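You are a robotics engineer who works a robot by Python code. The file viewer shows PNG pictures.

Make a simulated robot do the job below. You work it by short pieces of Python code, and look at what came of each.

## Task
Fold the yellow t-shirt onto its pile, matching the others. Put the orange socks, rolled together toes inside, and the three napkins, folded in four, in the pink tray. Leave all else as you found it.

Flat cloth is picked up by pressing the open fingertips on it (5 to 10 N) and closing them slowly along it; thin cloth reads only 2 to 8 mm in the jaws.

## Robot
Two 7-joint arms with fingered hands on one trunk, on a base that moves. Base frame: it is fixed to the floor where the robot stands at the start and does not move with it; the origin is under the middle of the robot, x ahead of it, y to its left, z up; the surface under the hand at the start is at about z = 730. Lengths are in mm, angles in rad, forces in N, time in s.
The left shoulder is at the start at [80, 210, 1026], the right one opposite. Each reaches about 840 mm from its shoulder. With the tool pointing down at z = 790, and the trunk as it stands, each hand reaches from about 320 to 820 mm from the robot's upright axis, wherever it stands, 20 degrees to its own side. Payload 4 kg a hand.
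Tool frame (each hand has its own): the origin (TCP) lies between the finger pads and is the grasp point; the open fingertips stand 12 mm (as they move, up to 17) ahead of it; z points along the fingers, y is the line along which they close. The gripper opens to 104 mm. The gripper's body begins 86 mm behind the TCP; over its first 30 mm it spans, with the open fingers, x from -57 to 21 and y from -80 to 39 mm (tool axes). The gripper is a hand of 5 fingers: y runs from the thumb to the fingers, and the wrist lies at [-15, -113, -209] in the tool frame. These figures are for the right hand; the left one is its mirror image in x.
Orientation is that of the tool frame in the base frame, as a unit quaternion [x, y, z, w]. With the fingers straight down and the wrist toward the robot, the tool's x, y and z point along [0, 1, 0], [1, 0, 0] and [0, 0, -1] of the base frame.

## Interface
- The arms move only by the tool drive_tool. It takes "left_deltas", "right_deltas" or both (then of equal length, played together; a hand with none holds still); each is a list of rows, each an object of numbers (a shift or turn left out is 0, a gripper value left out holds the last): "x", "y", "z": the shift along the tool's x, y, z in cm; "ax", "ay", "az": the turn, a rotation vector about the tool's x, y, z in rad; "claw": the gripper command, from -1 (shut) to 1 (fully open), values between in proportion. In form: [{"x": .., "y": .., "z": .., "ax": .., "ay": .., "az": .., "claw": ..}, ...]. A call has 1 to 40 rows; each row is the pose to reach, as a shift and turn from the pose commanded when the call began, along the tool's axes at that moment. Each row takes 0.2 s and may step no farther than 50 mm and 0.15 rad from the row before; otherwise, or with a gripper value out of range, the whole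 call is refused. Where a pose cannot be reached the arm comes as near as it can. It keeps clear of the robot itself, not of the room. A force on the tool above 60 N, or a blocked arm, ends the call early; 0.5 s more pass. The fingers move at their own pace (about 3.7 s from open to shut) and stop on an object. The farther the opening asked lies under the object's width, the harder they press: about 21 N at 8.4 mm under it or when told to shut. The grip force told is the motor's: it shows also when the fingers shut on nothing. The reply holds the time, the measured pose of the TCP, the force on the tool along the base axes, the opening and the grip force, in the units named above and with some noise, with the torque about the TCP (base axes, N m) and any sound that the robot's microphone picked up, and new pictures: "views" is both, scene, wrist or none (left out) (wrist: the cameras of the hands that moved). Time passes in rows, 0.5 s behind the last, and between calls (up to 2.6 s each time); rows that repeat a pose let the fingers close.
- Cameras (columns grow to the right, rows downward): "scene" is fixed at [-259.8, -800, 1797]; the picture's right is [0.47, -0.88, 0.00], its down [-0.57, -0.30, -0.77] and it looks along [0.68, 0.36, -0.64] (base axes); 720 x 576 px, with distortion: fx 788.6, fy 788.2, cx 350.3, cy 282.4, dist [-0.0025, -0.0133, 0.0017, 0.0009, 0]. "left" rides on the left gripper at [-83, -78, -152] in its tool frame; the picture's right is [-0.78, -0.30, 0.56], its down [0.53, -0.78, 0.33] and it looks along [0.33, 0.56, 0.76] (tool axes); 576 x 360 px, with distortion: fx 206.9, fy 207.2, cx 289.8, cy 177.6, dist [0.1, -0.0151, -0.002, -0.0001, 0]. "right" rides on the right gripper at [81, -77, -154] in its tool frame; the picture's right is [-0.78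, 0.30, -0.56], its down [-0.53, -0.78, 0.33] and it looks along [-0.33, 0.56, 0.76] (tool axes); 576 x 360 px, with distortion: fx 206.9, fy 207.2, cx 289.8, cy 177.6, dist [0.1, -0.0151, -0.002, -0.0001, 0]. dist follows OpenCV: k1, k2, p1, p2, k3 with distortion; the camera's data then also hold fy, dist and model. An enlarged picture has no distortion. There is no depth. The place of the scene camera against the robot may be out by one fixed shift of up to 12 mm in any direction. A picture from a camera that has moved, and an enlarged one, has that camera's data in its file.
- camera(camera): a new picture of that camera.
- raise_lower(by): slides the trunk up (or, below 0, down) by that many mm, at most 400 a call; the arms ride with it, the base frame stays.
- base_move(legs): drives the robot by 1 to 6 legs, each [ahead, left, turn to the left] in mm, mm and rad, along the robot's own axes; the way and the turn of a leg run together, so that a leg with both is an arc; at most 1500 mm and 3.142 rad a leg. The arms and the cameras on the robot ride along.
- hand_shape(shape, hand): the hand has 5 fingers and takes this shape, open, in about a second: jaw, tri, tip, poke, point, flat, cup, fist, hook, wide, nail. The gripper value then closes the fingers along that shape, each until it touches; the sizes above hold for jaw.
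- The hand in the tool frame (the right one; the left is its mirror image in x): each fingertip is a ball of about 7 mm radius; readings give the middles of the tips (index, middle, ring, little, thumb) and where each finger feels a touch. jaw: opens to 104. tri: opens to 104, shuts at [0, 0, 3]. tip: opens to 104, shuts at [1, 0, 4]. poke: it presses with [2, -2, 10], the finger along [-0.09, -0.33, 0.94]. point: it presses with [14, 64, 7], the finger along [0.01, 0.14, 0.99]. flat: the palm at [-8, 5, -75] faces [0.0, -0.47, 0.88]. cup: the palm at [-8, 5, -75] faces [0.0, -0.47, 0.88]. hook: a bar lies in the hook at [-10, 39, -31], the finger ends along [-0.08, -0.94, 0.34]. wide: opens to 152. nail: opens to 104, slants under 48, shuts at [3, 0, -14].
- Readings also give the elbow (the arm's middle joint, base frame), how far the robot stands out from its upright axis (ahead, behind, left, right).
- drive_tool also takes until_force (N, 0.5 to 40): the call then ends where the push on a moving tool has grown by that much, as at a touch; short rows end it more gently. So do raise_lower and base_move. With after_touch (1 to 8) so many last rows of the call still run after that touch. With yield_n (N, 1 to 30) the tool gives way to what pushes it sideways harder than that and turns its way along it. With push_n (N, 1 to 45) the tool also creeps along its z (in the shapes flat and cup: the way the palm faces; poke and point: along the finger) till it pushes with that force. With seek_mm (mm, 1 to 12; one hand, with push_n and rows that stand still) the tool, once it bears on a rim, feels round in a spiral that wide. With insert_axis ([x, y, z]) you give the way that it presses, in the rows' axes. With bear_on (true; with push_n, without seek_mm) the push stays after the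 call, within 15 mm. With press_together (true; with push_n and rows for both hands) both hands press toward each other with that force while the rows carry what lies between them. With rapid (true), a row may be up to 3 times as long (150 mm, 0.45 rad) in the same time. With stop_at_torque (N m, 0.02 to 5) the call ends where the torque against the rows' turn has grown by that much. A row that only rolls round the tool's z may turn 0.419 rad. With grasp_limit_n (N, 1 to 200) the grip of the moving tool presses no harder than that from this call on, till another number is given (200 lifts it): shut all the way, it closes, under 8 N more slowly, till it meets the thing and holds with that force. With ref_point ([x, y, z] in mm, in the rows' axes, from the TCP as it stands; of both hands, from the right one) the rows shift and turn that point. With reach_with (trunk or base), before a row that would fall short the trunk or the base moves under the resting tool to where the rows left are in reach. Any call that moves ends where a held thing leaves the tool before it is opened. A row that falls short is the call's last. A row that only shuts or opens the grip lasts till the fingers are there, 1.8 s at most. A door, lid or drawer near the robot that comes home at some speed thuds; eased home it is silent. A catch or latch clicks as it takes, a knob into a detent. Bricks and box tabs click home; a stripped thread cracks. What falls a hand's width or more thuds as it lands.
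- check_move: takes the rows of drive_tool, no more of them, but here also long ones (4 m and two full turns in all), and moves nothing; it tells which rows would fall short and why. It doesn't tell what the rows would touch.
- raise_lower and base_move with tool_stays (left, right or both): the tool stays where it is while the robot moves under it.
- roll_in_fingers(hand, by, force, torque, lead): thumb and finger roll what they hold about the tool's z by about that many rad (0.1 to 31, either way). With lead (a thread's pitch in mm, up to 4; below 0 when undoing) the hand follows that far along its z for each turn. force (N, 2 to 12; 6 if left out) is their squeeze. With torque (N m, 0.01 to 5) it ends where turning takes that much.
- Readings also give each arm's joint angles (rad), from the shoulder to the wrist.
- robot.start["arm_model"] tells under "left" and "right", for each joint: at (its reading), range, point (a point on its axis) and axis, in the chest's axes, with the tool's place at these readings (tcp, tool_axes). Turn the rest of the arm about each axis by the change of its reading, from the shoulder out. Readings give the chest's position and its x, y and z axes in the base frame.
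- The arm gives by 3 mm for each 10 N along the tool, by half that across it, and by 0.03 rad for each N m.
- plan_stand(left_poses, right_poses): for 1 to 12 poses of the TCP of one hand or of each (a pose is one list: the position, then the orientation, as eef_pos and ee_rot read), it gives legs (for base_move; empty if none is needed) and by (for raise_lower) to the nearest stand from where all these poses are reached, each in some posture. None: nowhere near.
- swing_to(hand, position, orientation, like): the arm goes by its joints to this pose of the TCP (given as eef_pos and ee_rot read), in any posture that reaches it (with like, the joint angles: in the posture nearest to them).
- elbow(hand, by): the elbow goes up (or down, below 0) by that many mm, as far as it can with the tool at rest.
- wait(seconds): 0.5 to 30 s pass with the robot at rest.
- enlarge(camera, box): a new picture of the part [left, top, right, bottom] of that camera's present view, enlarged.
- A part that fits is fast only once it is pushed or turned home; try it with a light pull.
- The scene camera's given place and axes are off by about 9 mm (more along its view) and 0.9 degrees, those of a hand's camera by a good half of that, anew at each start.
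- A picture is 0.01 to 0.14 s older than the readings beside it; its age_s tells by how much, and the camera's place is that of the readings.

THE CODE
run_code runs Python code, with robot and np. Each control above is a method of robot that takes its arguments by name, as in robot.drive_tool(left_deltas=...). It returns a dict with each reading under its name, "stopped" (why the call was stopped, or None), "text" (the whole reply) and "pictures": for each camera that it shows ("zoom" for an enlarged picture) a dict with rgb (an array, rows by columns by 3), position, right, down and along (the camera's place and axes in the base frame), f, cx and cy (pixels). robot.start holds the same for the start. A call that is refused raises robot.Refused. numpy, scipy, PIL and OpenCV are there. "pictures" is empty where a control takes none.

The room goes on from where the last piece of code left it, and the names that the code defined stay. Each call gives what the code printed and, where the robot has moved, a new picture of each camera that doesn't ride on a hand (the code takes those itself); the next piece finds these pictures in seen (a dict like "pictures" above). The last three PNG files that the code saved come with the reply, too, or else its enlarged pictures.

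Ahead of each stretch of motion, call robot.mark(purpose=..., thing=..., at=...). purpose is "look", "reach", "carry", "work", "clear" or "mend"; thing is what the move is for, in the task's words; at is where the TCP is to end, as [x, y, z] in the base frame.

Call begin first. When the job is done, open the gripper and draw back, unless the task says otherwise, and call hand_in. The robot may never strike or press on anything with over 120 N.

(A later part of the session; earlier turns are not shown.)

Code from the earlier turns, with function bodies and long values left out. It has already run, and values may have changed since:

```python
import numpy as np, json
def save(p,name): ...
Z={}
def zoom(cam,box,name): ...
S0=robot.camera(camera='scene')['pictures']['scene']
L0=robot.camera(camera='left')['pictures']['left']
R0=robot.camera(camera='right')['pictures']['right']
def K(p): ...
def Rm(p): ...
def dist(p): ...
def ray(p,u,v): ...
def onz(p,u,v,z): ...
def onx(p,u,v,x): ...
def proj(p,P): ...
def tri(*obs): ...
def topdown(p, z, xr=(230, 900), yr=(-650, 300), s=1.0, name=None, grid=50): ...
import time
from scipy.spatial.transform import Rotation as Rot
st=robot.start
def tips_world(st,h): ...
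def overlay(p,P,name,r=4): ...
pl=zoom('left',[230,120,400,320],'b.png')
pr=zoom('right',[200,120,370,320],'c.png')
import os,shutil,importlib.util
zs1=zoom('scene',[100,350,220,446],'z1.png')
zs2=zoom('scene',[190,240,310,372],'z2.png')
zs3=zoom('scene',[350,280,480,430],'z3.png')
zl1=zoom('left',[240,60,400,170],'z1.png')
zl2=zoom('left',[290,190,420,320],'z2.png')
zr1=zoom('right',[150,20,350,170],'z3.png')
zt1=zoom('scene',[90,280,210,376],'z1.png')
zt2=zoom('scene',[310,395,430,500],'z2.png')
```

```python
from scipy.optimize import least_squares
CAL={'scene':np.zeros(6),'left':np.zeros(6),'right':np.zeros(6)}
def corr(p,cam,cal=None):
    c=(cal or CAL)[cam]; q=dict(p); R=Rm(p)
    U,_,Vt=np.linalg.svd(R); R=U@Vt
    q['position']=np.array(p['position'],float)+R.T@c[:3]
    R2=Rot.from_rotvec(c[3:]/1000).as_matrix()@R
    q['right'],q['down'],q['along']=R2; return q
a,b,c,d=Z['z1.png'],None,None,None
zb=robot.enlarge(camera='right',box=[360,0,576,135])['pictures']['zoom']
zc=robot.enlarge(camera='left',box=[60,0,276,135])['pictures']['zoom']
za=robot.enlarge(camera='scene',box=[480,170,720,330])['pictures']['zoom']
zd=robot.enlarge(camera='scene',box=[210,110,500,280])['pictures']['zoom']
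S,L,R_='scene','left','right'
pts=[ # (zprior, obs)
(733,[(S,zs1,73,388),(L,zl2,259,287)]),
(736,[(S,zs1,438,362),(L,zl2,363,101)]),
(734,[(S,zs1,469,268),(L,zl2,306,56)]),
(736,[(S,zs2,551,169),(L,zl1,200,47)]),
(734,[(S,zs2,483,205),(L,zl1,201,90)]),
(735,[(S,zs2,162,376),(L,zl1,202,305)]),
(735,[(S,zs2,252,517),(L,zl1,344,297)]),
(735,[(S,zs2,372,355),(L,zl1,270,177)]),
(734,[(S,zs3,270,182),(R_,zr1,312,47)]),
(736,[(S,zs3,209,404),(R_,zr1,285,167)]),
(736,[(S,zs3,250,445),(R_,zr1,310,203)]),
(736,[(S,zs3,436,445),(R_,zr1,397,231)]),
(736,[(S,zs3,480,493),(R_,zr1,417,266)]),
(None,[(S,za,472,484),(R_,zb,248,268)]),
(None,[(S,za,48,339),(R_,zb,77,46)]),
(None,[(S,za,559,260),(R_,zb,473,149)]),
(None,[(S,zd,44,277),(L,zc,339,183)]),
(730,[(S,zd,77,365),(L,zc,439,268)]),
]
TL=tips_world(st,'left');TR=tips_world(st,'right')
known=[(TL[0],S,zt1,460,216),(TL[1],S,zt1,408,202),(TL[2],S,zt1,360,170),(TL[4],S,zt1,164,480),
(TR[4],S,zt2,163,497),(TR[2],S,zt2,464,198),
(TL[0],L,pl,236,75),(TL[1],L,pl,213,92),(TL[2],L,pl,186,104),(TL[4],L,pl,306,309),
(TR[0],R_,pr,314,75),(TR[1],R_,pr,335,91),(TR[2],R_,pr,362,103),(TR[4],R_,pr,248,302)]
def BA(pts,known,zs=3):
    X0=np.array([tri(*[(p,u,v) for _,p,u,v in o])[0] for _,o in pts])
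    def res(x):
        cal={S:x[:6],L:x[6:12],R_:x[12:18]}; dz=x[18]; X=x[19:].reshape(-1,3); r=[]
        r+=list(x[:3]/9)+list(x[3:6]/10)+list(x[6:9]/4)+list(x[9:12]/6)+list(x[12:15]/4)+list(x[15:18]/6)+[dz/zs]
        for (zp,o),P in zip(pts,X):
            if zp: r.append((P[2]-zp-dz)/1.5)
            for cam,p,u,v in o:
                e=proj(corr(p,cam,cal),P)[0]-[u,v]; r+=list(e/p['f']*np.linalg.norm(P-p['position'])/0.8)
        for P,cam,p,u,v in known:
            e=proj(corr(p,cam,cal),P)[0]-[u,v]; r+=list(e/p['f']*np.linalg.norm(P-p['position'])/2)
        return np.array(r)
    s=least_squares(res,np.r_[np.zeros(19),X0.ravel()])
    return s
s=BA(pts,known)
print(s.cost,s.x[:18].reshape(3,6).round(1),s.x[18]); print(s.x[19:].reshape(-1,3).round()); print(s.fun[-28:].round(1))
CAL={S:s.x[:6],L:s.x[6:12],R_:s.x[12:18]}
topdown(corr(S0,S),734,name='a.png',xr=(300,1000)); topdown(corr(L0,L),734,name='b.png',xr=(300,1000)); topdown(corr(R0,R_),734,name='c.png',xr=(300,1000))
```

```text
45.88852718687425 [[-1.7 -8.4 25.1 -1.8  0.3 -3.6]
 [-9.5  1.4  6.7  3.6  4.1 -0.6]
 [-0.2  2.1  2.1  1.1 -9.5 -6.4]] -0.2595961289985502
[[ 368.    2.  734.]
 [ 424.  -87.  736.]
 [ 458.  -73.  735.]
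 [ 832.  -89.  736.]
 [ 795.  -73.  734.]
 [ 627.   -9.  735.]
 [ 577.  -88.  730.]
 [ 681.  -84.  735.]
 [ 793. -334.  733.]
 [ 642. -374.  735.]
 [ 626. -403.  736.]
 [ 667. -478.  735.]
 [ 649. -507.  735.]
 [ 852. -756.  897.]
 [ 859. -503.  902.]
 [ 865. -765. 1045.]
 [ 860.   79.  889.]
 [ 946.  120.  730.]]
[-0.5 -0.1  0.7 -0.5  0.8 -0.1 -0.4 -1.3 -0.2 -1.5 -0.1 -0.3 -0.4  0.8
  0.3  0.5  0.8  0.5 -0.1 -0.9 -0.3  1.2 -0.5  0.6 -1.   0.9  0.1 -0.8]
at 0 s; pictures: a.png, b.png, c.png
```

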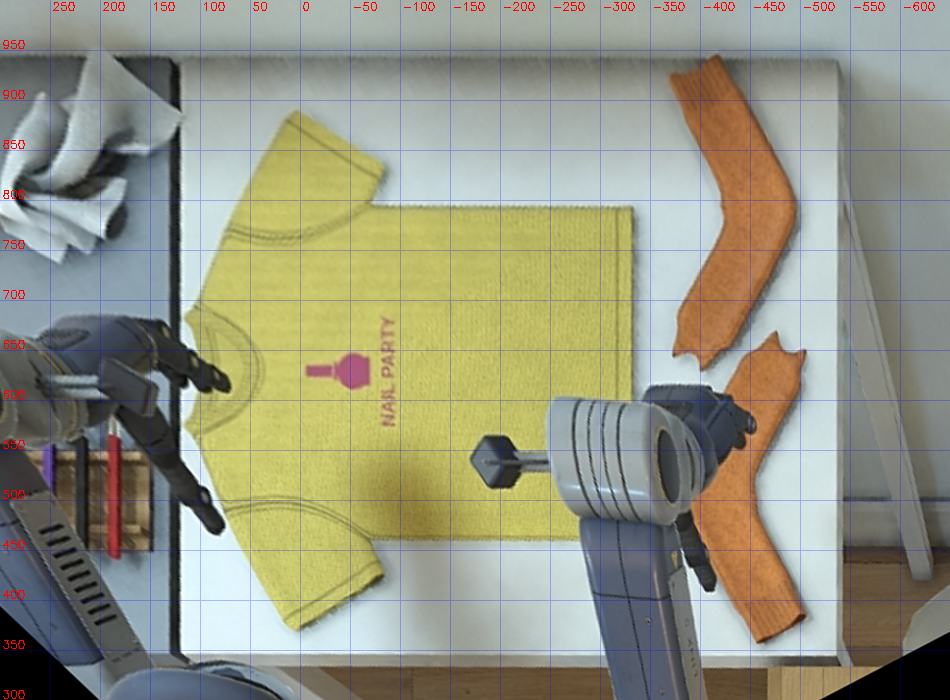

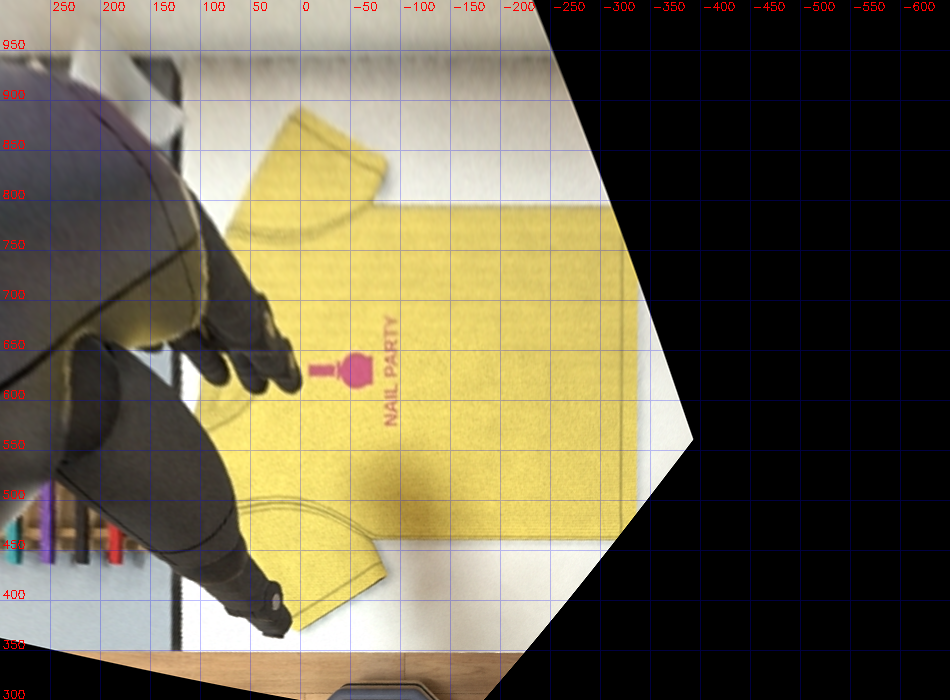

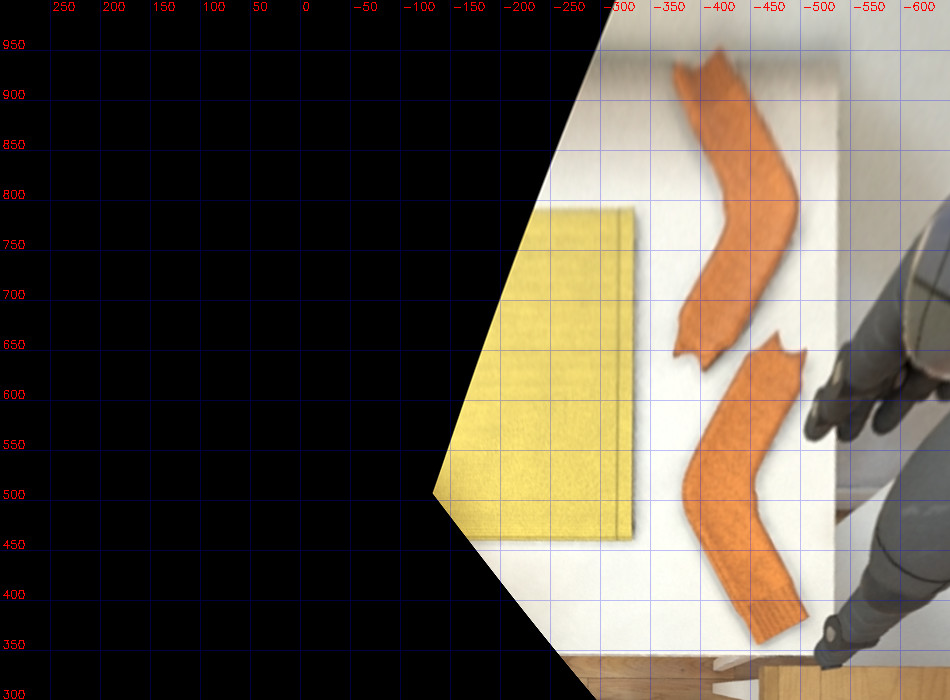

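```python
S0c=corr(S0,S)
zp=corr(robot.enlarge(camera='scene',box=[170,30,350,150])['pictures']['zoom'],S)
for x in (940,945,950,955): print('shelf back',onx(S0c,582,129,x).round(1),'mount',onx(corr(za,S),613,218,x).round(), 'shelf back by pile',onx(zp,690,226,x).round())
zsh=1156
print('shelf FR top',onz(corr(za,S),156,168,zsh).round(), 'bot',onx(corr(za,S),152,193,onz(corr(za,S),156,168,zsh)[0]).round())
print('pile base FR',onz(zp,422,434,zsh+3).round(),'base FL',onz(zp,82,340,zsh+6).round(),'base BR',onz(zp,663,262,zsh+3).round())
for z in (1190,1195,1200):
    print(z,'FR',onz(zp,440,385,z).round(),'FL',onz(zp,82,297,z).round(),'BR',onz(zp,652,195,z).round(),'BL',onz(zp,305,121,z).round(),'collar',onz(zp,404,128,z).round(),onz(zp,600,168,z).round())
topdown(S0c,1195,xr=(640,1000),yr=(-620,120),s=1.3,name='a.png',grid=50)
zr2=zoom('right',[130,230,420,360],'b.png'); zs4=zoom('scene',[300,440,720,576],'c.png')
```

```text
shelf back [ 940.  -589.4 1160.7] mount [ 940. -782. 1032.] shelf back by pile [ 940. -151. 1162.]
shelf back [ 945.  -588.5 1158.1] mount [ 945. -782. 1028.] shelf back by pile [ 945. -148. 1159.]
shelf back [ 950.  -587.7 1155.4] mount [ 950. -782. 1025.] shelf back by pile [ 950. -146. 1156.]
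shelf back [ 955.  -586.8 1152.8] mount [ 955. -782. 1022.] shelf back by pile [ 955. -143. 1154.]
shelf FR top [ 689. -586. 1156.] bot [ 689. -587. 1142.]
pile base FR [ 723. -143. 1159.] base FL [ 722.   27. 1162.] base BR [ 907. -155. 1159.]
1190 FR [ 713. -160. 1190.] FL [ 710.   14. 1190.] BR [ 906. -150. 1190.] BL [ 903.   30. 1190.] collar [ 917.  -15. 1190.] [ 920. -116. 1190.]
1195 FR [ 705. -165. 1195.] FL [ 702.    7. 1195.] BR [ 897. -156. 1195.] BL [ 893.   23. 1195.] collar [ 907.  -21. 1195.] [ 911. -122. 1195.]
1200 FR [ 697. -170. 1200.] FL [ 694.    0. 1200.] BR [ 887. -161. 1200.] BL [ 883.   16. 1200.] collar [ 897.  -28. 1200.] [ 901. -127. 1200.]
at 0 s; pictures: a.png, b.png, c.png
```

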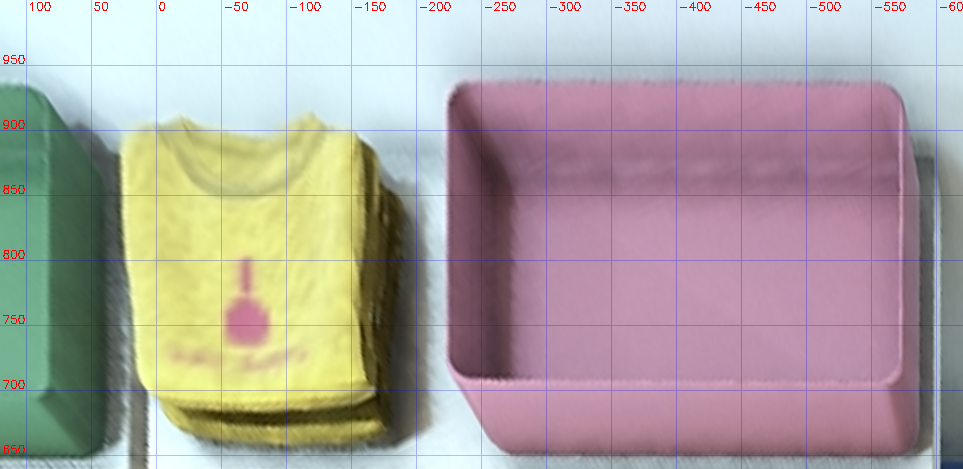

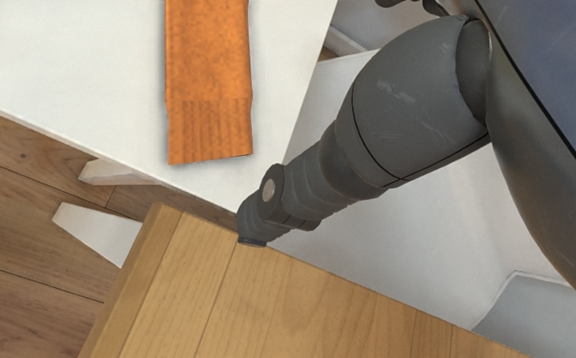

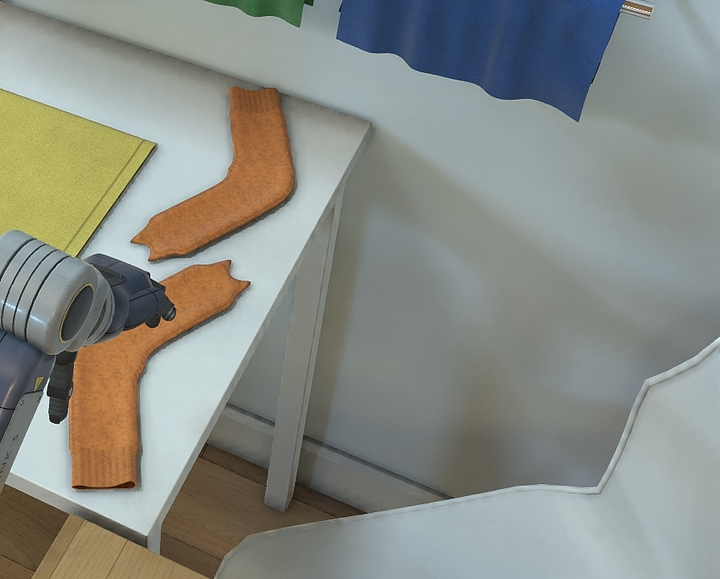

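```python
print('wood table corner',tri((corr(zr2,R_),157,202),(corr(zs4,S),69,515)))
from scipy.interpolate import PchipInterpolator, CubicSpline
from scipy.spatial.transform import Slerp, RotationSpline
R_DOWN=Rot.from_matrix(np.array([[0,1,0],[1,0,0],[0,0,-1.]]).T)
def ori(yaw=0,tilt=0,roll=0):
    # yaw about world z; tilt>0: fingers point forward; roll>0: wrist leans to the hand's left (about the closing axis)
    return Rot.from_euler('z',yaw,degrees=True)*Rot.from_euler('y',-tilt,degrees=True)*Rot.from_euler('x',-roll,degrees=True)*R_DOWN
def claw(w): return float(np.clip(w/52-1,-1,1))
ST={'r':robot.start}; WID={'left':104.,'right':104.}
def upd(r):
    if 'left_eef_pos' in r: ST['r']=r
    return r
def pose(h):
    r=ST['r']; return np.array(r[h+'_eef_pos'],float),Rot.from_quat(r[h+'_ee_rot'])
def torows(h,Ps,Rs,Ws=None):
    p0,R0_=pose(h); rows=[]
    for i,(p,R) in enumerate(zip(Ps,Rs)):
        d=R0_.inv().apply(np.array(p,float)-p0)/10; a=(R0_.inv()*R).as_rotvec()
        row=dict(x=float(d[0]),y=float(d[1]),z=float(d[2]),ax=float(a[0]),ay=float(a[1]),az=float(a[2]))
        if Ws is not None and Ws[i] is not None: row['claw']=claw(Ws[i])
        rows.append(row)
    return rows
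def plan(way,v=160,w=0.55,ease=0.35,nmin=3):
    # way: {hand:[(pos,Rot or None,width or None),...]} equal lengths; smooth path, both hands in step
    D={};n=len(next(iter(way.values())))
    for h,wp in way.items():
        p0,R0_=pose(h); P=[p0];Rr=[R0_];W=[WID[h]]
        for q in wp:
            q=list(q)+[None]*(3-len(q))
            P.append(P[-1] if q[0] is None else np.array(q[0],float)); Rr.append(Rr[-1] if q[1] is None else q[1]); W.append(W[-1] if q[2] is None else q[2])
        D[h]=(np.array(P),Rot.concatenate(Rr),np.array(W,float))
    dt=np.full(n,0.05)
    for P,Rr,W in D.values():
        dt=np.maximum(dt,np.linalg.norm(np.diff(P,axis=0),axis=1)/v); dt=np.maximum(dt,(Rr[:-1].inv()*Rr[1:]).magnitude()/w); dt=np.maximum(dt,np.abs(np.diff(W))/30)
    T=np.r_[0,np.cumsum(dt)]
    N=max(nmin,int(np.ceil((T[-1]+ease)/0.2)))
    while True:
        tt=np.arange(0,N*20+1)/20*0.2; vel=np.clip(np.minimum(tt,tt[-1]-tt)/max(ease,1e-3),0,1); ss=np.r_[0,np.cumsum((vel[1:]+vel[:-1])/2)]; ss=(ss/ss[-1]*T[-1])[20::20]; ss=np.minimum(ss,T[-1])
        out={};ok=True
        for h,(P,Rr,W) in D.items():
            Ps=PchipInterpolator(T,P)(ss); Rs=Slerp(T,Rr)(ss); Ws=np.interp(ss,T,W)
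            out[h]=(Ps,Rs,Ws if np.ptp(W)>0 else None)
            PP=np.vstack([P[:1],Ps]); RR=Rot.concatenate([Rr[:1],Rs])
            if np.linalg.norm(np.diff(PP,axis=0),axis=1).max()>49 or (RR[:-1].inv()*RR[1:]).magnitude().max()>0.147: ok=False
        if ok: return out
        N+=1
def show(r):
    s='t=%.1f stopped=%s'%(r['clock'],r['stopped'])
    for h in('left','right'):
        s+='\n %s p=%s F=%s w=%s f=%s elbow=%s'%(h,r[h+'_eef_pos'],r[h+'_ft_force'],r[h+'_gripper_width'],r[h+'_finger_force'],r[h+'_elbow'])
    print(s)
def go(way,v=160,w=0.55,ease=0.35,nmin=3,hold=0,quiet=False,**kw):
    out=plan(way,v,w,ease,nmin); N=len(next(iter(out.values()))[0])
    for i in range(0,N,40-hold):
        j=min(N,i+40-hold)
        args={h+'_deltas':torows(h,P[i:j],Rs[i:j],None if W is None else W[i:j]) for h,(P,Rs,W) in out.items()}
        if j==N:
            for k in args: args[k]+=[dict(args[k][-1]) for _ in range(hold)]
        r=upd(robot.drive_tool(**args,**kw))
        for h,(P,Rs,W) in out.items():
            if W is not None: WID[h]=float(W[j-1])
        if r['stopped']: break
    if not quiet: show(r)
    for h,(P,Rs,W) in out.items():
        e=np.linalg.norm(pose(h)[0]-P[-1]); a=(pose(h)[1].inv()*Rs[-1]).magnitude()
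        if e>4 or a>0.04: print('  !',h,'off by %.1f mm %.3f rad'%(e,a))
    return r
def chk(way):
    args={}
    for h,wp in way.items():
        Ps=[];Rs=[];p,R=pose(h)
        for q in wp:
            q=list(q)+[None]*2; p=p if q[0] is None else q[0]; R=R if q[1] is None else q[1]; Ps.append(p);Rs.append(R)
        args[h+'_deltas']=torows(h,Ps,Rs)
    r=robot.check_move(**args); print(r['text']); return r
print(ori(0,30,0).apply([0,0,1]),ori(0,0,20).apply([0,0,-1]))
r=chk({'left':[((538,60,748),ori()),((580,60,895),ori()),((440,60,760),ori(0,25)),((590,60,748),ori()),((430,60,890),ori()),((570,60,760),ori(0,-20))],
 'right':[((538,-310,748),ori()),((580,-310,895),ori()),((440,-310,760),ori(0,25)),((590,-310,748),ori()),((430,-310,890),ori()),((570,-310,760),ori(0,-20))]})
print([k for k in r])
r=chk({'left':[((450,0,850),ori(30,0,10)),((425,-110,752),ori(75,0,15))],'right':[((550,-300,850),ori(50,0,-10)),((575,-110,752),ori(90,0,-15))]})
```

```text
wood table corner (array([ 335.2, -464.6,  724.3]), [1.0, 1.0])
[ 0.5        0.        -0.8660254] [0.         0.34202014 0.93969262]
every row is in reach
left fingertips at the last pose, as now bent (base frame): [[623.0, 55.0, 738.0], [623.0, 72.0, 737.0], [626.0, 89.0, 740.0], [629.0, 104.0, 759.0], [513.0, 61.0, 779.0]]
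right fingertips at the last pose, as now bent (base frame): [[623.0, -304.0, 739.0], [624.0, -321.0, 737.0], [625.0, -338.0, 741.0], [630.0, -353.0, 760.0], [513.0, -309.0, 779.0]]
['stopped', 'text', 'every row is in reach', 'left fingertips at the last pose, as now bent (base frame)', 'right fingertips at the last pose, as now bent (base frame)', 'pictures']
every row is in reach
left fingertips at the last pose, as now bent (base frame): [[445.0, -55.0, 751.0], [430.0, -50.0, 746.0], [414.0, -44.0, 745.0], [394.0, -42.0, 760.0], [409.0, -166.0, 751.0]]
right fingertips at the last pose, as now bent (base frame): [[568.0, -52.0, 752.0], [585.0, -51.0, 746.0], [602.0, -51.0, 746.0], [621.0, -53.0, 760.0], [574.0, -169.0, 751.0]]
at 0 s; pictures: scene
```

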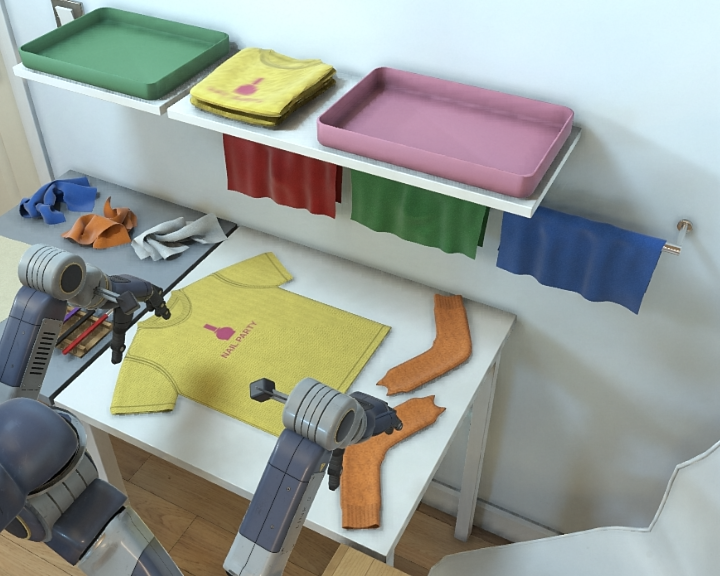

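```python
robot.mark(purpose='reach',thing='yellow t-shirt, near fold line at shoulder and hem',at=[538,-311,752])
t0=time.time()
r=go({'left':[((530,54,810),ori(),68),((538,62,758),ori(),64)],'right':[((528,-321,805),ori(),68),((538,-311,758),ori(),64)]},views='wrist')
print(time.time()-t0); print(r['text'])
def snap(r=None):
    for h,n in(('left','l.png'),('right','r.png')):
        p=robot.camera(camera=h)['pictures'][h]; save(p,n); Z[h]=corr(p,h)
snap()
```

```text
t=3.1 stopped=None
 left p=[537.6, 62.9, 758.5] F=[1.0, 0.6, -1.2] w=63.6 f=0.1 elbow=[166.0, -9.0, 839.1]
 right p=[538.2, -311.5, 758.4] F=[-0.3, 1.3, -0.5] w=64.7 f=0.0 elbow=[171.0, -425.0, 837.0]
2.1063647270202637
clock: 3.1
left_eef_pos: [537.6, 62.9, 758.5]
left_ee_rot: [0.707, 0.707, 0.001, -0.001]
left_ft_force: [1.0, 0.6, -1.2]
left_ft_torque: [-0.06, -0.07, -0.07]
left_gripper_width: 63.6
left_finger_force: 0.1
left_shape: jaw
left_fingertips: [[-5.8, 39.4, 4.4], [10.9, 38.7, 3.8], [26.7, 39.7, 0.6], [43.2, 42.4, -12.6], [-0.5, -38.3, 3.2]]
left_joint angles: [-1.121, 0.925, 1.141, 1.681, -0.745, -1.351, -0.257]
left_elbow: [166.0, -9.0, 839.1]
right_eef_pos: [538.2, -311.5, 758.4]
right_ee_rot: [0.707, 0.708, 0.001, 0.002]
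right_ft_force: [-0.3, 1.3, -0.5]
right_ft_torque: [-0.4, -0.1, -0.11]
right_gripper_width: 64.7
right_finger_force: 0.0
right_shape: jaw
right_fingertips: [[6.0, 39.0, 3.7], [-11.4, 39.3, 3.2], [-27.5, 39.4, 0.1], [-42.8, 42.2, -12.1], [-0.1, -40.7, 2.9]]
right_joint angles: [1.094, 0.916, -1.15, 1.703, 0.714, -1.363, 0.298]
right_elbow: [171.0, -425.0, 837.0]
left joints allow a turn about the tool's z of: [2.967, -2.443]
right joints allow a turn about the tool's z of: [1.222, -2.967]
trunk travel left (down, up): [-401.0, 439.0]
robot x, y, heading: [-2.1, 1.6, -0.006]
stands out: [610.0, 270.0, 300.0, 500.0]
chest position: [2.5, -1.5, 1026.0]
chest axes: [[1.0, 0.0, -0.0024], [0.0, 1.0, 0.0014], [0.0024, -0.0014, 1.0]]
at 3 s; pictures: scene, l.png, r.png
```

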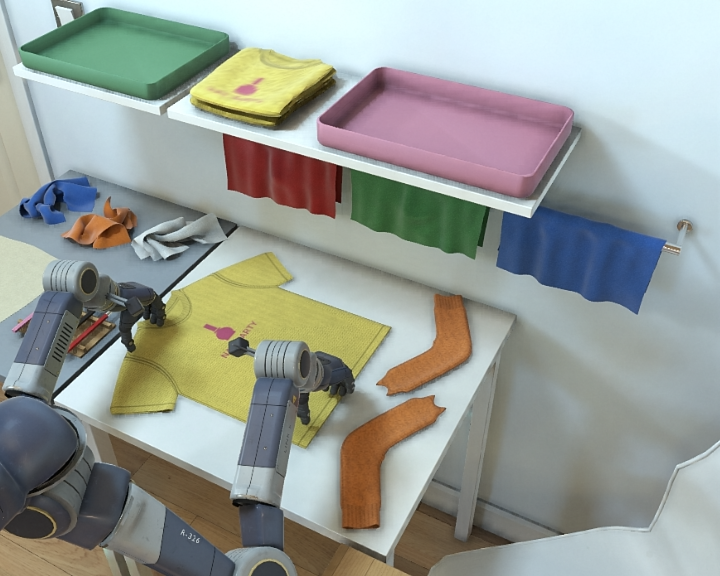

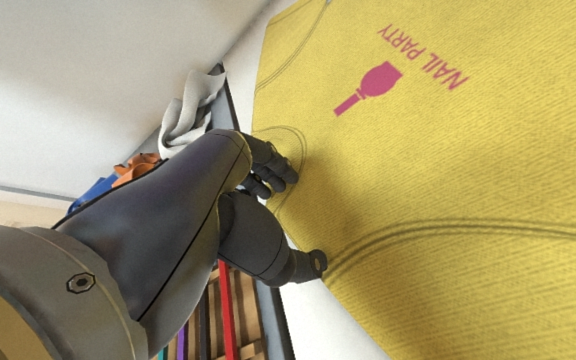

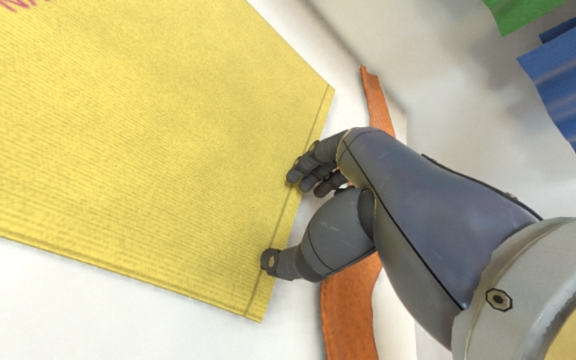

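```python
def pinch(hands,F=7,pre=5,rate=4.0,post=3,**kw):
    w0=max(WID[h] for h in hands); n=int(np.ceil(w0/rate)); args={}
    for h in hands:
        args[h+'_deltas']=[{} if False else dict(x=0.) for _ in range(pre)]+[dict(claw=claw(WID[h]*(1-(i+1)/n))) for i in range(n)]+[dict(claw=-1.) for _ in range(post)]
    r=upd(robot.drive_tool(**args,push_n=F,**kw))
    for h in hands: WID[h]=0.
    show(r); return r
robot.mark(purpose='reach',thing='yellow t-shirt, pinch at the near fold line',at=[538,-311,744])
r=pinch(['left','right'],pre=7); print(r['text']); snap()
zoom('scene',[250,340,400,460],'z1.png');
```

```text
t=10.8 stopped=None
 left p=[537.7, 62.8, 743.1] F=[-0.1, 0.6, 9.5] w=11.7 f=20.9 elbow=[159.0, -3.0, 829.0]
 right p=[538.6, -311.2, 742.6] F=[0.6, 0.6, 8.0] w=9.5 f=20.3 elbow=[164.0, -419.0, 827.0]
clock: 10.8
left_eef_pos: [537.7, 62.8, 743.1]
left_ee_rot: [0.707, 0.707, 0.003, 0.004]
left_ft_force: [-0.1, 0.6, 9.5]
left_mean force: [1.01, -0.27, 5.84]
left_ft_torque: [0.13, -0.03, 0.11]
left_gripper_width: 11.7
left_finger_force: 20.9
left_shape: jaw
left_fingertips: [[-5.9, 13.2, 2.9], [11.4, 13.1, 3.3], [27.0, 8.9, 0.2], [42.4, 11.0, -11.3], [-1.7, -3.1, -0.2]]
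left_joint angles: [-1.133, 0.881, 1.162, 1.669, -0.709, -1.309, -0.236]
left_elbow: [159.0, -3.0, 829.0]
right_eef_pos: [538.6, -311.2, 742.6]
right_ee_rot: [0.706, 0.708, 0.004, 0.006]
right_ft_force: [0.6, 0.6, 8.0]
right_mean force: [0.99, 0.71, 5.75]
right_ft_torque: [-0.12, 0.09, -0.2]
right_gripper_width: 9.5
right_finger_force: 20.3
right_shape: jaw
right_fingertips: [[5.9, 13.0, 3.6], [-11.5, 12.4, 2.5], [-27.3, 8.5, 0.3], [-41.7, 9.1, -12.0], [2.4, -2.7, 0.1]]
right_joint angles: [1.107, 0.871, -1.171, 1.689, 0.677, -1.318, 0.278]
right_elbow: [164.0, -419.0, 827.0]
left joints allow a turn about the tool's z of: [2.967, -2.443]
right joints allow a turn about the tool's z of: [2.793, -2.967]
trunk travel left (down, up): [-401.0, 439.0]
robot x, y, heading: [-2.1, 1.6, -0.006]
stands out: [590.0, 270.0, 300.0, 490.0]
chest position: [0.6, -0.9, 1026.1]
chest axes: [[1.0, 0.0001, -0.0004], [-0.0001, 1.0, 0.0009], [0.0004, -0.0009, 1.0]]
at 11 s; pictures: scene, l.png, r.png, z1.png
```

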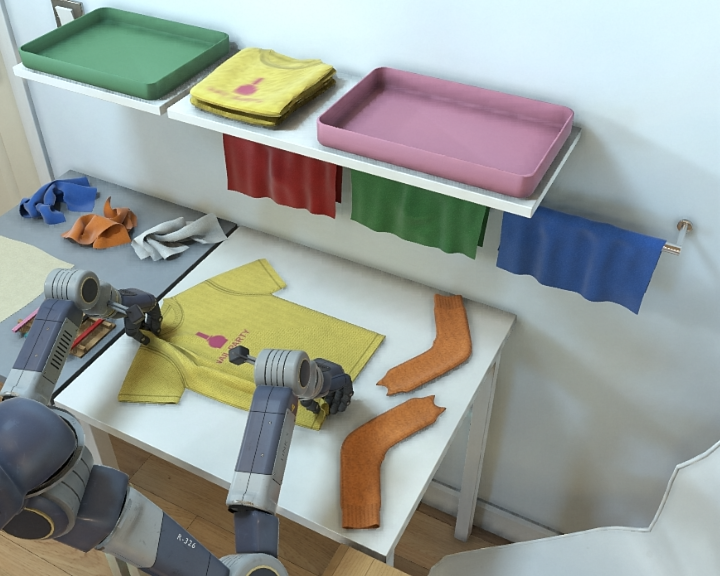

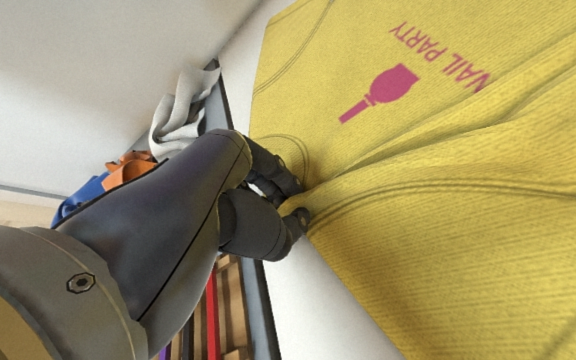

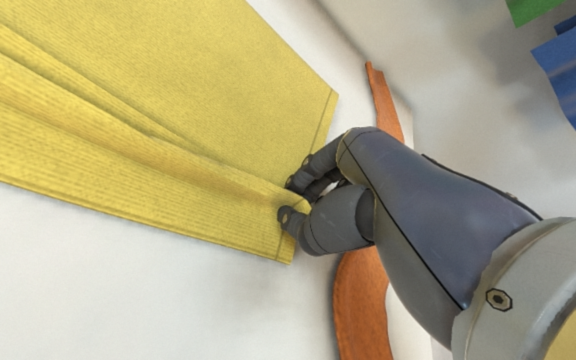

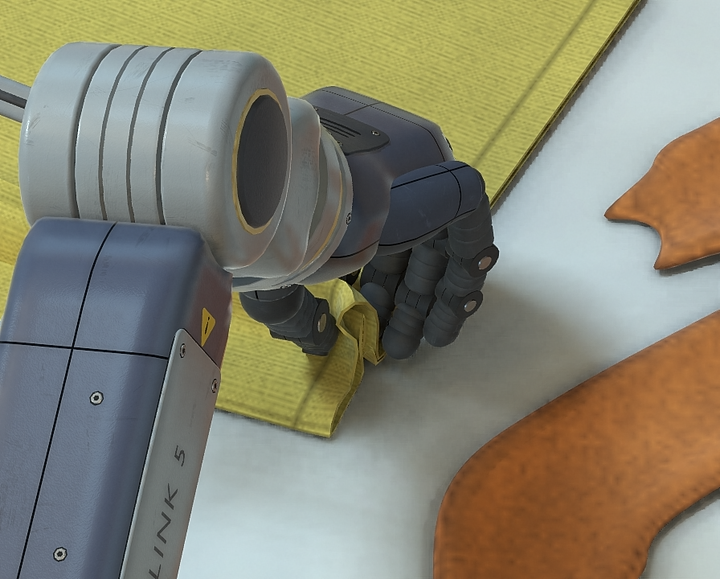

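```python
robot.mark(purpose='work',thing='yellow t-shirt, fold the near side under',at=[580,-314,895])
r=go({'left':[((548,64,800),ori()),((580,65,897),ori())],'right':[((548,-313,800),ori()),((580,-314,897),ori())]},v=110)
snap(); zoom('scene',[100,230,400,470],'z1.png');
```

```text
t=13.8 stopped=None
 left p=[581.3, 64.6, 891.8] F=[1.0, -0.3, -2.3] w=9.9 f=20.7 elbow=[244.0, -23.0, 930.0]
 right p=[580.8, -313.8, 892.6] F=[0.2, 2.5, 0.4] w=8.4 f=20.6 elbow=[250.0, -438.0, 928.0]
  ! left off by 5.4 mm 0.009 rad
  ! right off by 4.5 mm 0.013 rad
at 14 s; pictures: scene, l.png, r.png, z1.png
```

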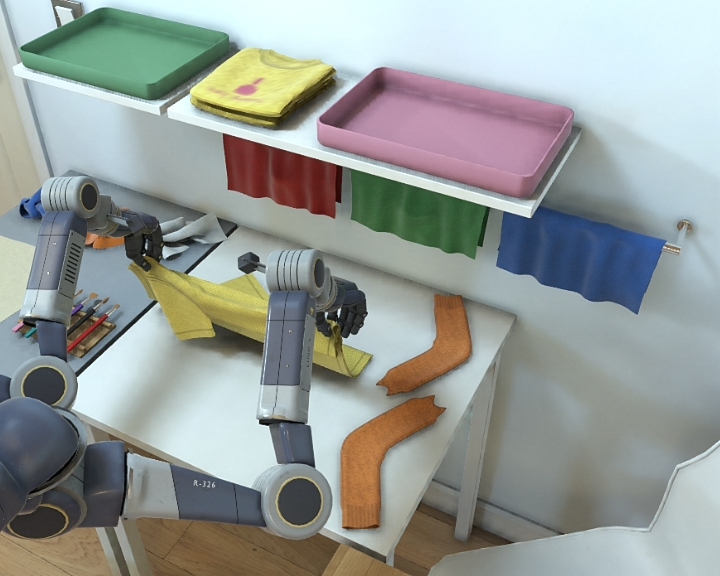

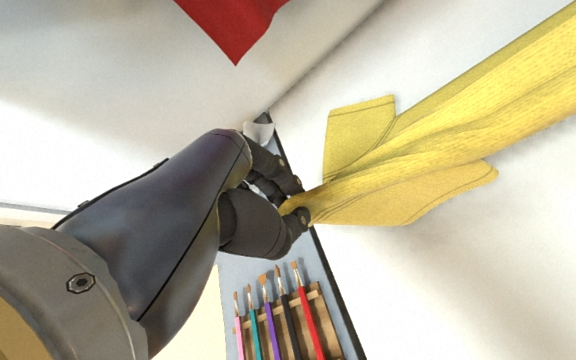

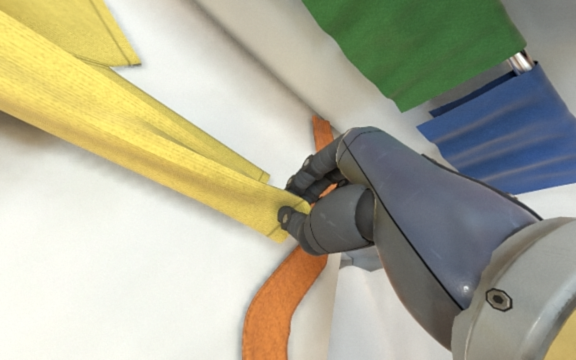

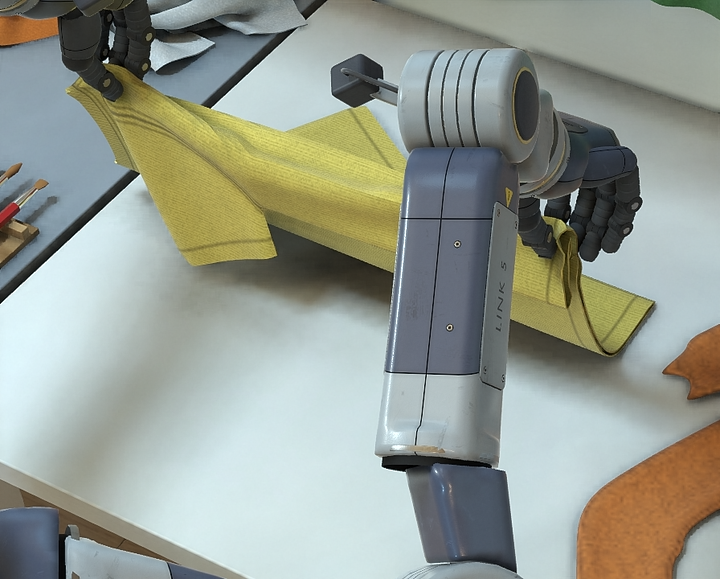

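```python
z=corr(Z['z1.png'],S)
print('outer',tri((z,192,265),(Z['left'],403,225)),'inner',tri((z,276,256),(Z['left'],498,174)))
print('hem corner',tri((z,567,307),(Z['right'],281,243)),'far hem',onz(z,655,302,734).round(),'bend',onz(z,610,356,734).round(), 'far sleeve',onz(Z['left'],329,109,734).round(),onz(Z['left'],393,95,734).round())
zoom('scene',[300,290,400,390],'z1.png');zoom('scene',[110,240,250,350],'z2.png');
```

```text
outer (array([565.5,   3.2, 745. ]), [0.3, 0.3]) inner (array([563.1, -85.7, 795.9]), [0.1, 0.1])
hem corner (array([ 566.1, -335.7,  855.3]), [0.0, 0.0]) far hem [ 707. -335.  734.] bend [ 640. -331.  734.] far sleeve [812.  -1. 734.] [749. -91. 734.]
at 15 s; pictures: z1.png, z2.png
```

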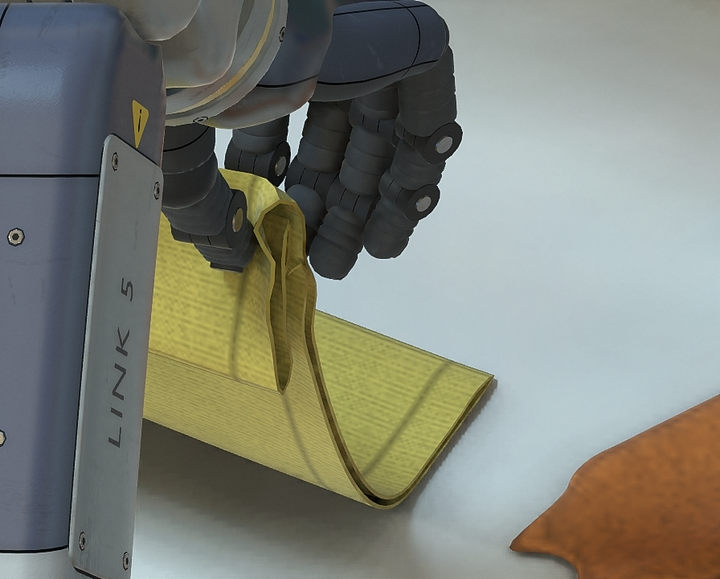

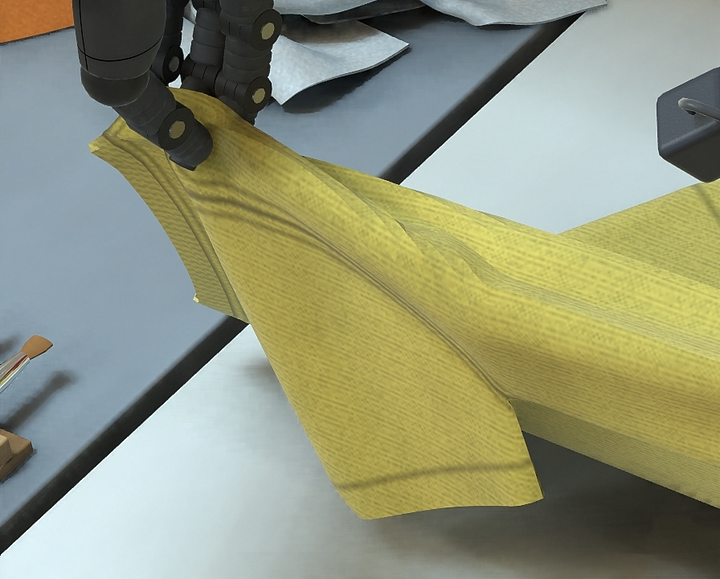

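```python
prof=[(572,877,3),(520,871,10),(480,848,18),(452,812,27),(436,772,35),(410,756,35)]
way={'left':[((x,65,z),ori(0,t)) for x,z,t in prof],'right':[((x,-314,z),ori(0,t)) for x,z,t in prof]}
r=chk(way)
```

```text
every row is in reach
left fingertips at the last pose, as now bent (base frame): [[423.0, 59.0, 761.0], [422.0, 77.0, 761.0], [416.0, 93.0, 761.0], [411.0, 109.0, 772.0], [407.0, 63.0, 755.0]]
right fingertips at the last pose, as now bent (base frame): [[423.0, -310.0, 761.0], [421.0, -327.0, 761.0], [416.0, -342.0, 761.0], [410.0, -358.0, 772.0], [408.0, -314.0, 756.0]]
at 15 s; pictures: scene
```

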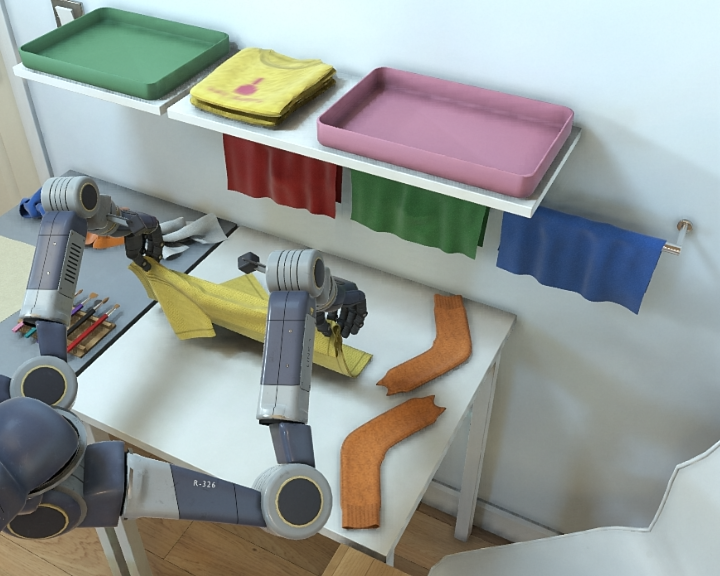

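```python
robot.mark(purpose='work',thing='yellow t-shirt, fold the near side under',at=[410,-314,756])
r=go({h:w[:4] for h,w in way.items()},v=90)
snap(); zoom('scene',[70,260,370,500],'z1.png');
```

```text
t=17.8 stopped=None
 left p=[451.4, 65.6, 811.9] F=[0.2, -0.8, -0.5] w=7.3 f=21.2 elbow=[48.0, 136.0, 736.0]
 right p=[452.3, -313.9, 812.2] F=[0.4, 0.2, 1.0] w=7.3 f=20.8 elbow=[44.0, -290.0, 738.0]
at 18 s; pictures: scene, l.png, r.png, z1.png
```

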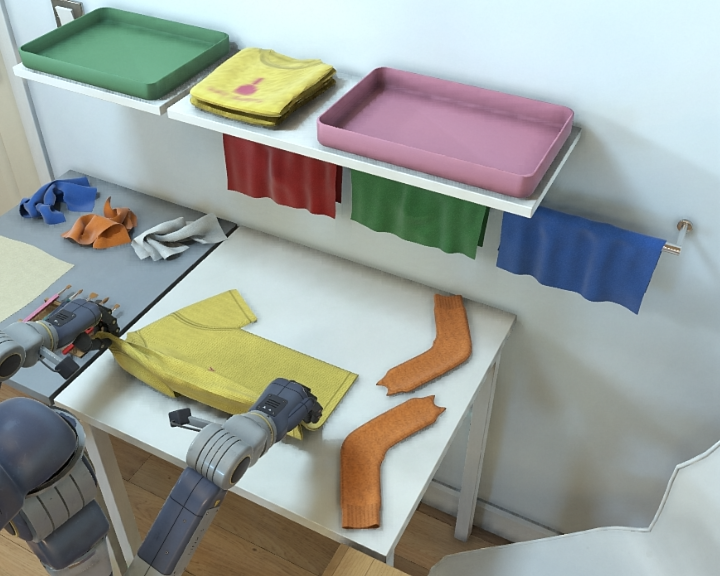

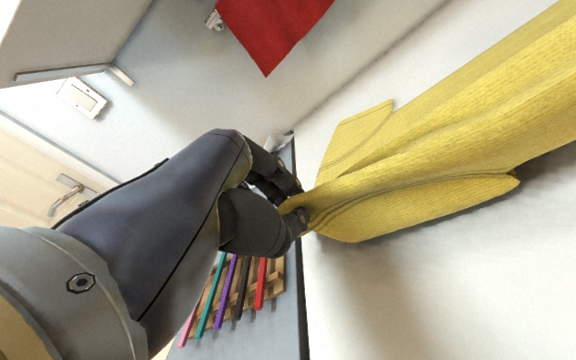

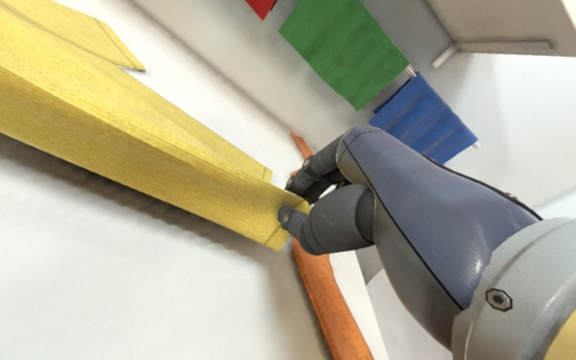

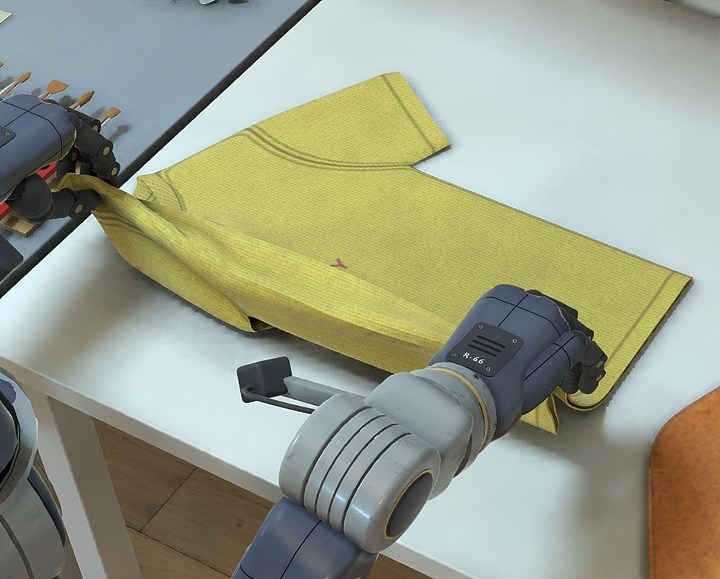

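```python
z=corr(Z['z1.png'],S)
print('hem corner',tri((z,557,433),(Z['right'],278,251)),'far hem',onz(z,692,278,734).round(),'armpit',tri((z,250,318),(Z['left'],513,172)),'inner',tri((z,253,331),(Z['left'],520,181)))
```

```text
hem corner (array([ 448. , -335. ,  770.3]), [0.5, 0.5]) far hem [ 649. -335.  734.] armpit (array([445.7, -75.9, 755.5]), [0.6, 0.6]) inner (array([444.7, -77.6, 744.3]), [0.2, 0.2])
at 18 s; pictures: none, as the robot has not moved
```

```python
prof=[(449,793,32),(440,777,35),(419,768,35),(400,754,35)]
way={'left':[((x,65.5,z),ori(0,t)) for x,z,t in prof],'right':[((x,-314.5,z),ori(0,t)) for x,z,t in prof]}
robot.mark(purpose='work',thing='yellow t-shirt, fold the near side under',at=[400,-314,754])
r=go(way,v=60)
snap(); zoom('scene',[50,280,350,520],'z1.png');
```

```text
t=20.7 stopped=None
 left p=[400.6, 65.4, 754.8] F=[1.3, -2.8, 0.5] w=7.3 f=21.2 elbow=[80.0, 340.0, 754.0]
 right p=[399.6, -315.2, 754.5] F=[1.0, 1.3, -1.1] w=7.0 f=21.4 elbow=[76.0, -68.0, 761.0]
at 21 s; pictures: scene, l.png, r.png, z1.png
```

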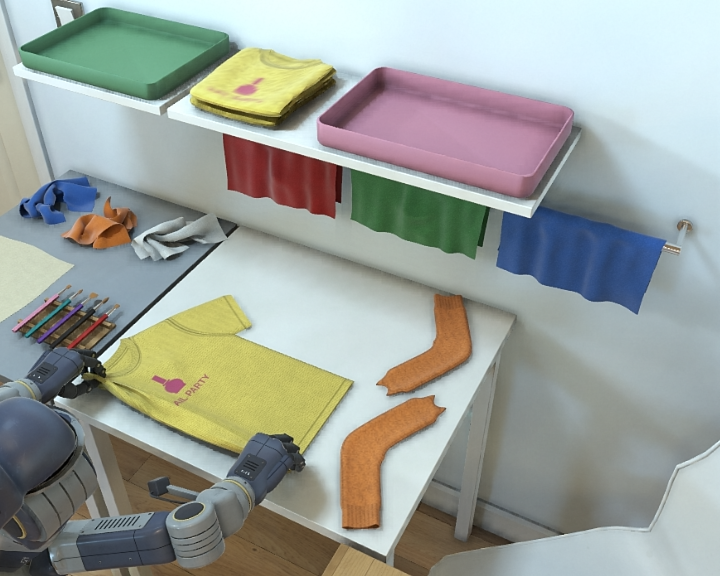

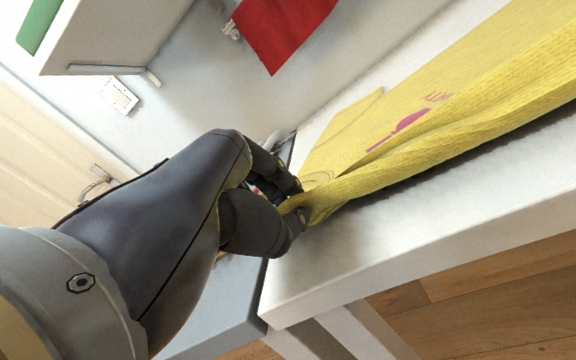

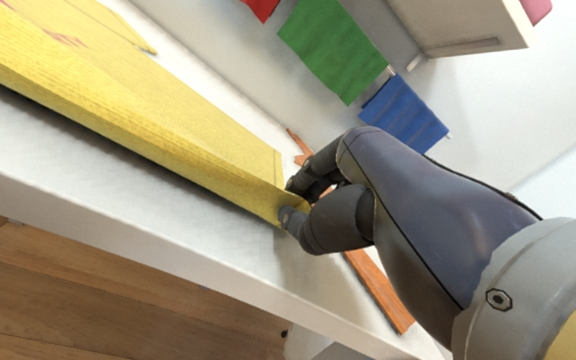

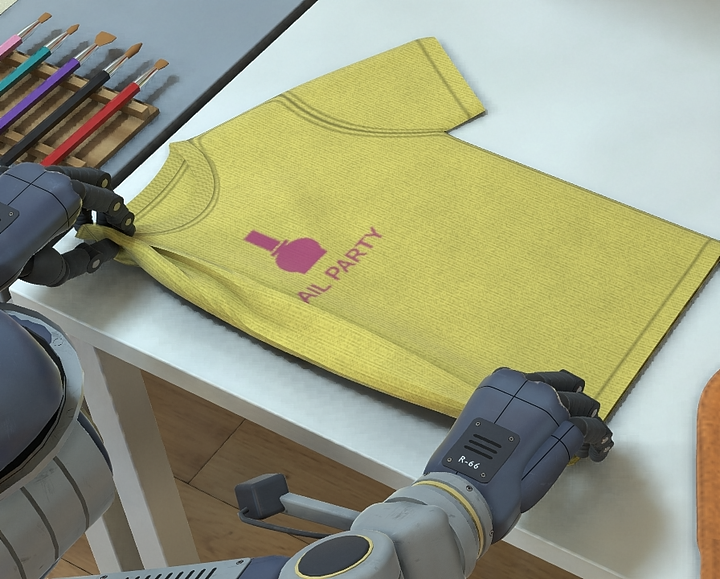

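```python
robot.mark(purpose='clear',thing='yellow t-shirt',at=[375,-314,800])
prof=[(399,757,35,16),(397,759,33,34),(380,790,26,46)]
r=go({'left':[((x,65.5,z),ori(0,t),w) for x,z,t,w in prof],'right':[((x,-314.5,z),ori(0,t),w) for x,z,t,w in prof]},v=60)
snap(); zoom('scene',[50,280,350,520],'z1.png');
```

```text
t=23.6 stopped=None
 left p=[379.4, 65.4, 789.4] F=[-0.2, -0.2, 0.4] w=44.7 f=0.1 elbow=[67.0, 279.0, 733.0]
 right p=[380.0, -314.1, 790.2] F=[1.4, -0.6, -1.5] w=44.0 f=0.0 elbow=[64.0, -135.0, 734.0]
at 24 s; pictures: scene, l.png, r.png, z1.png
```

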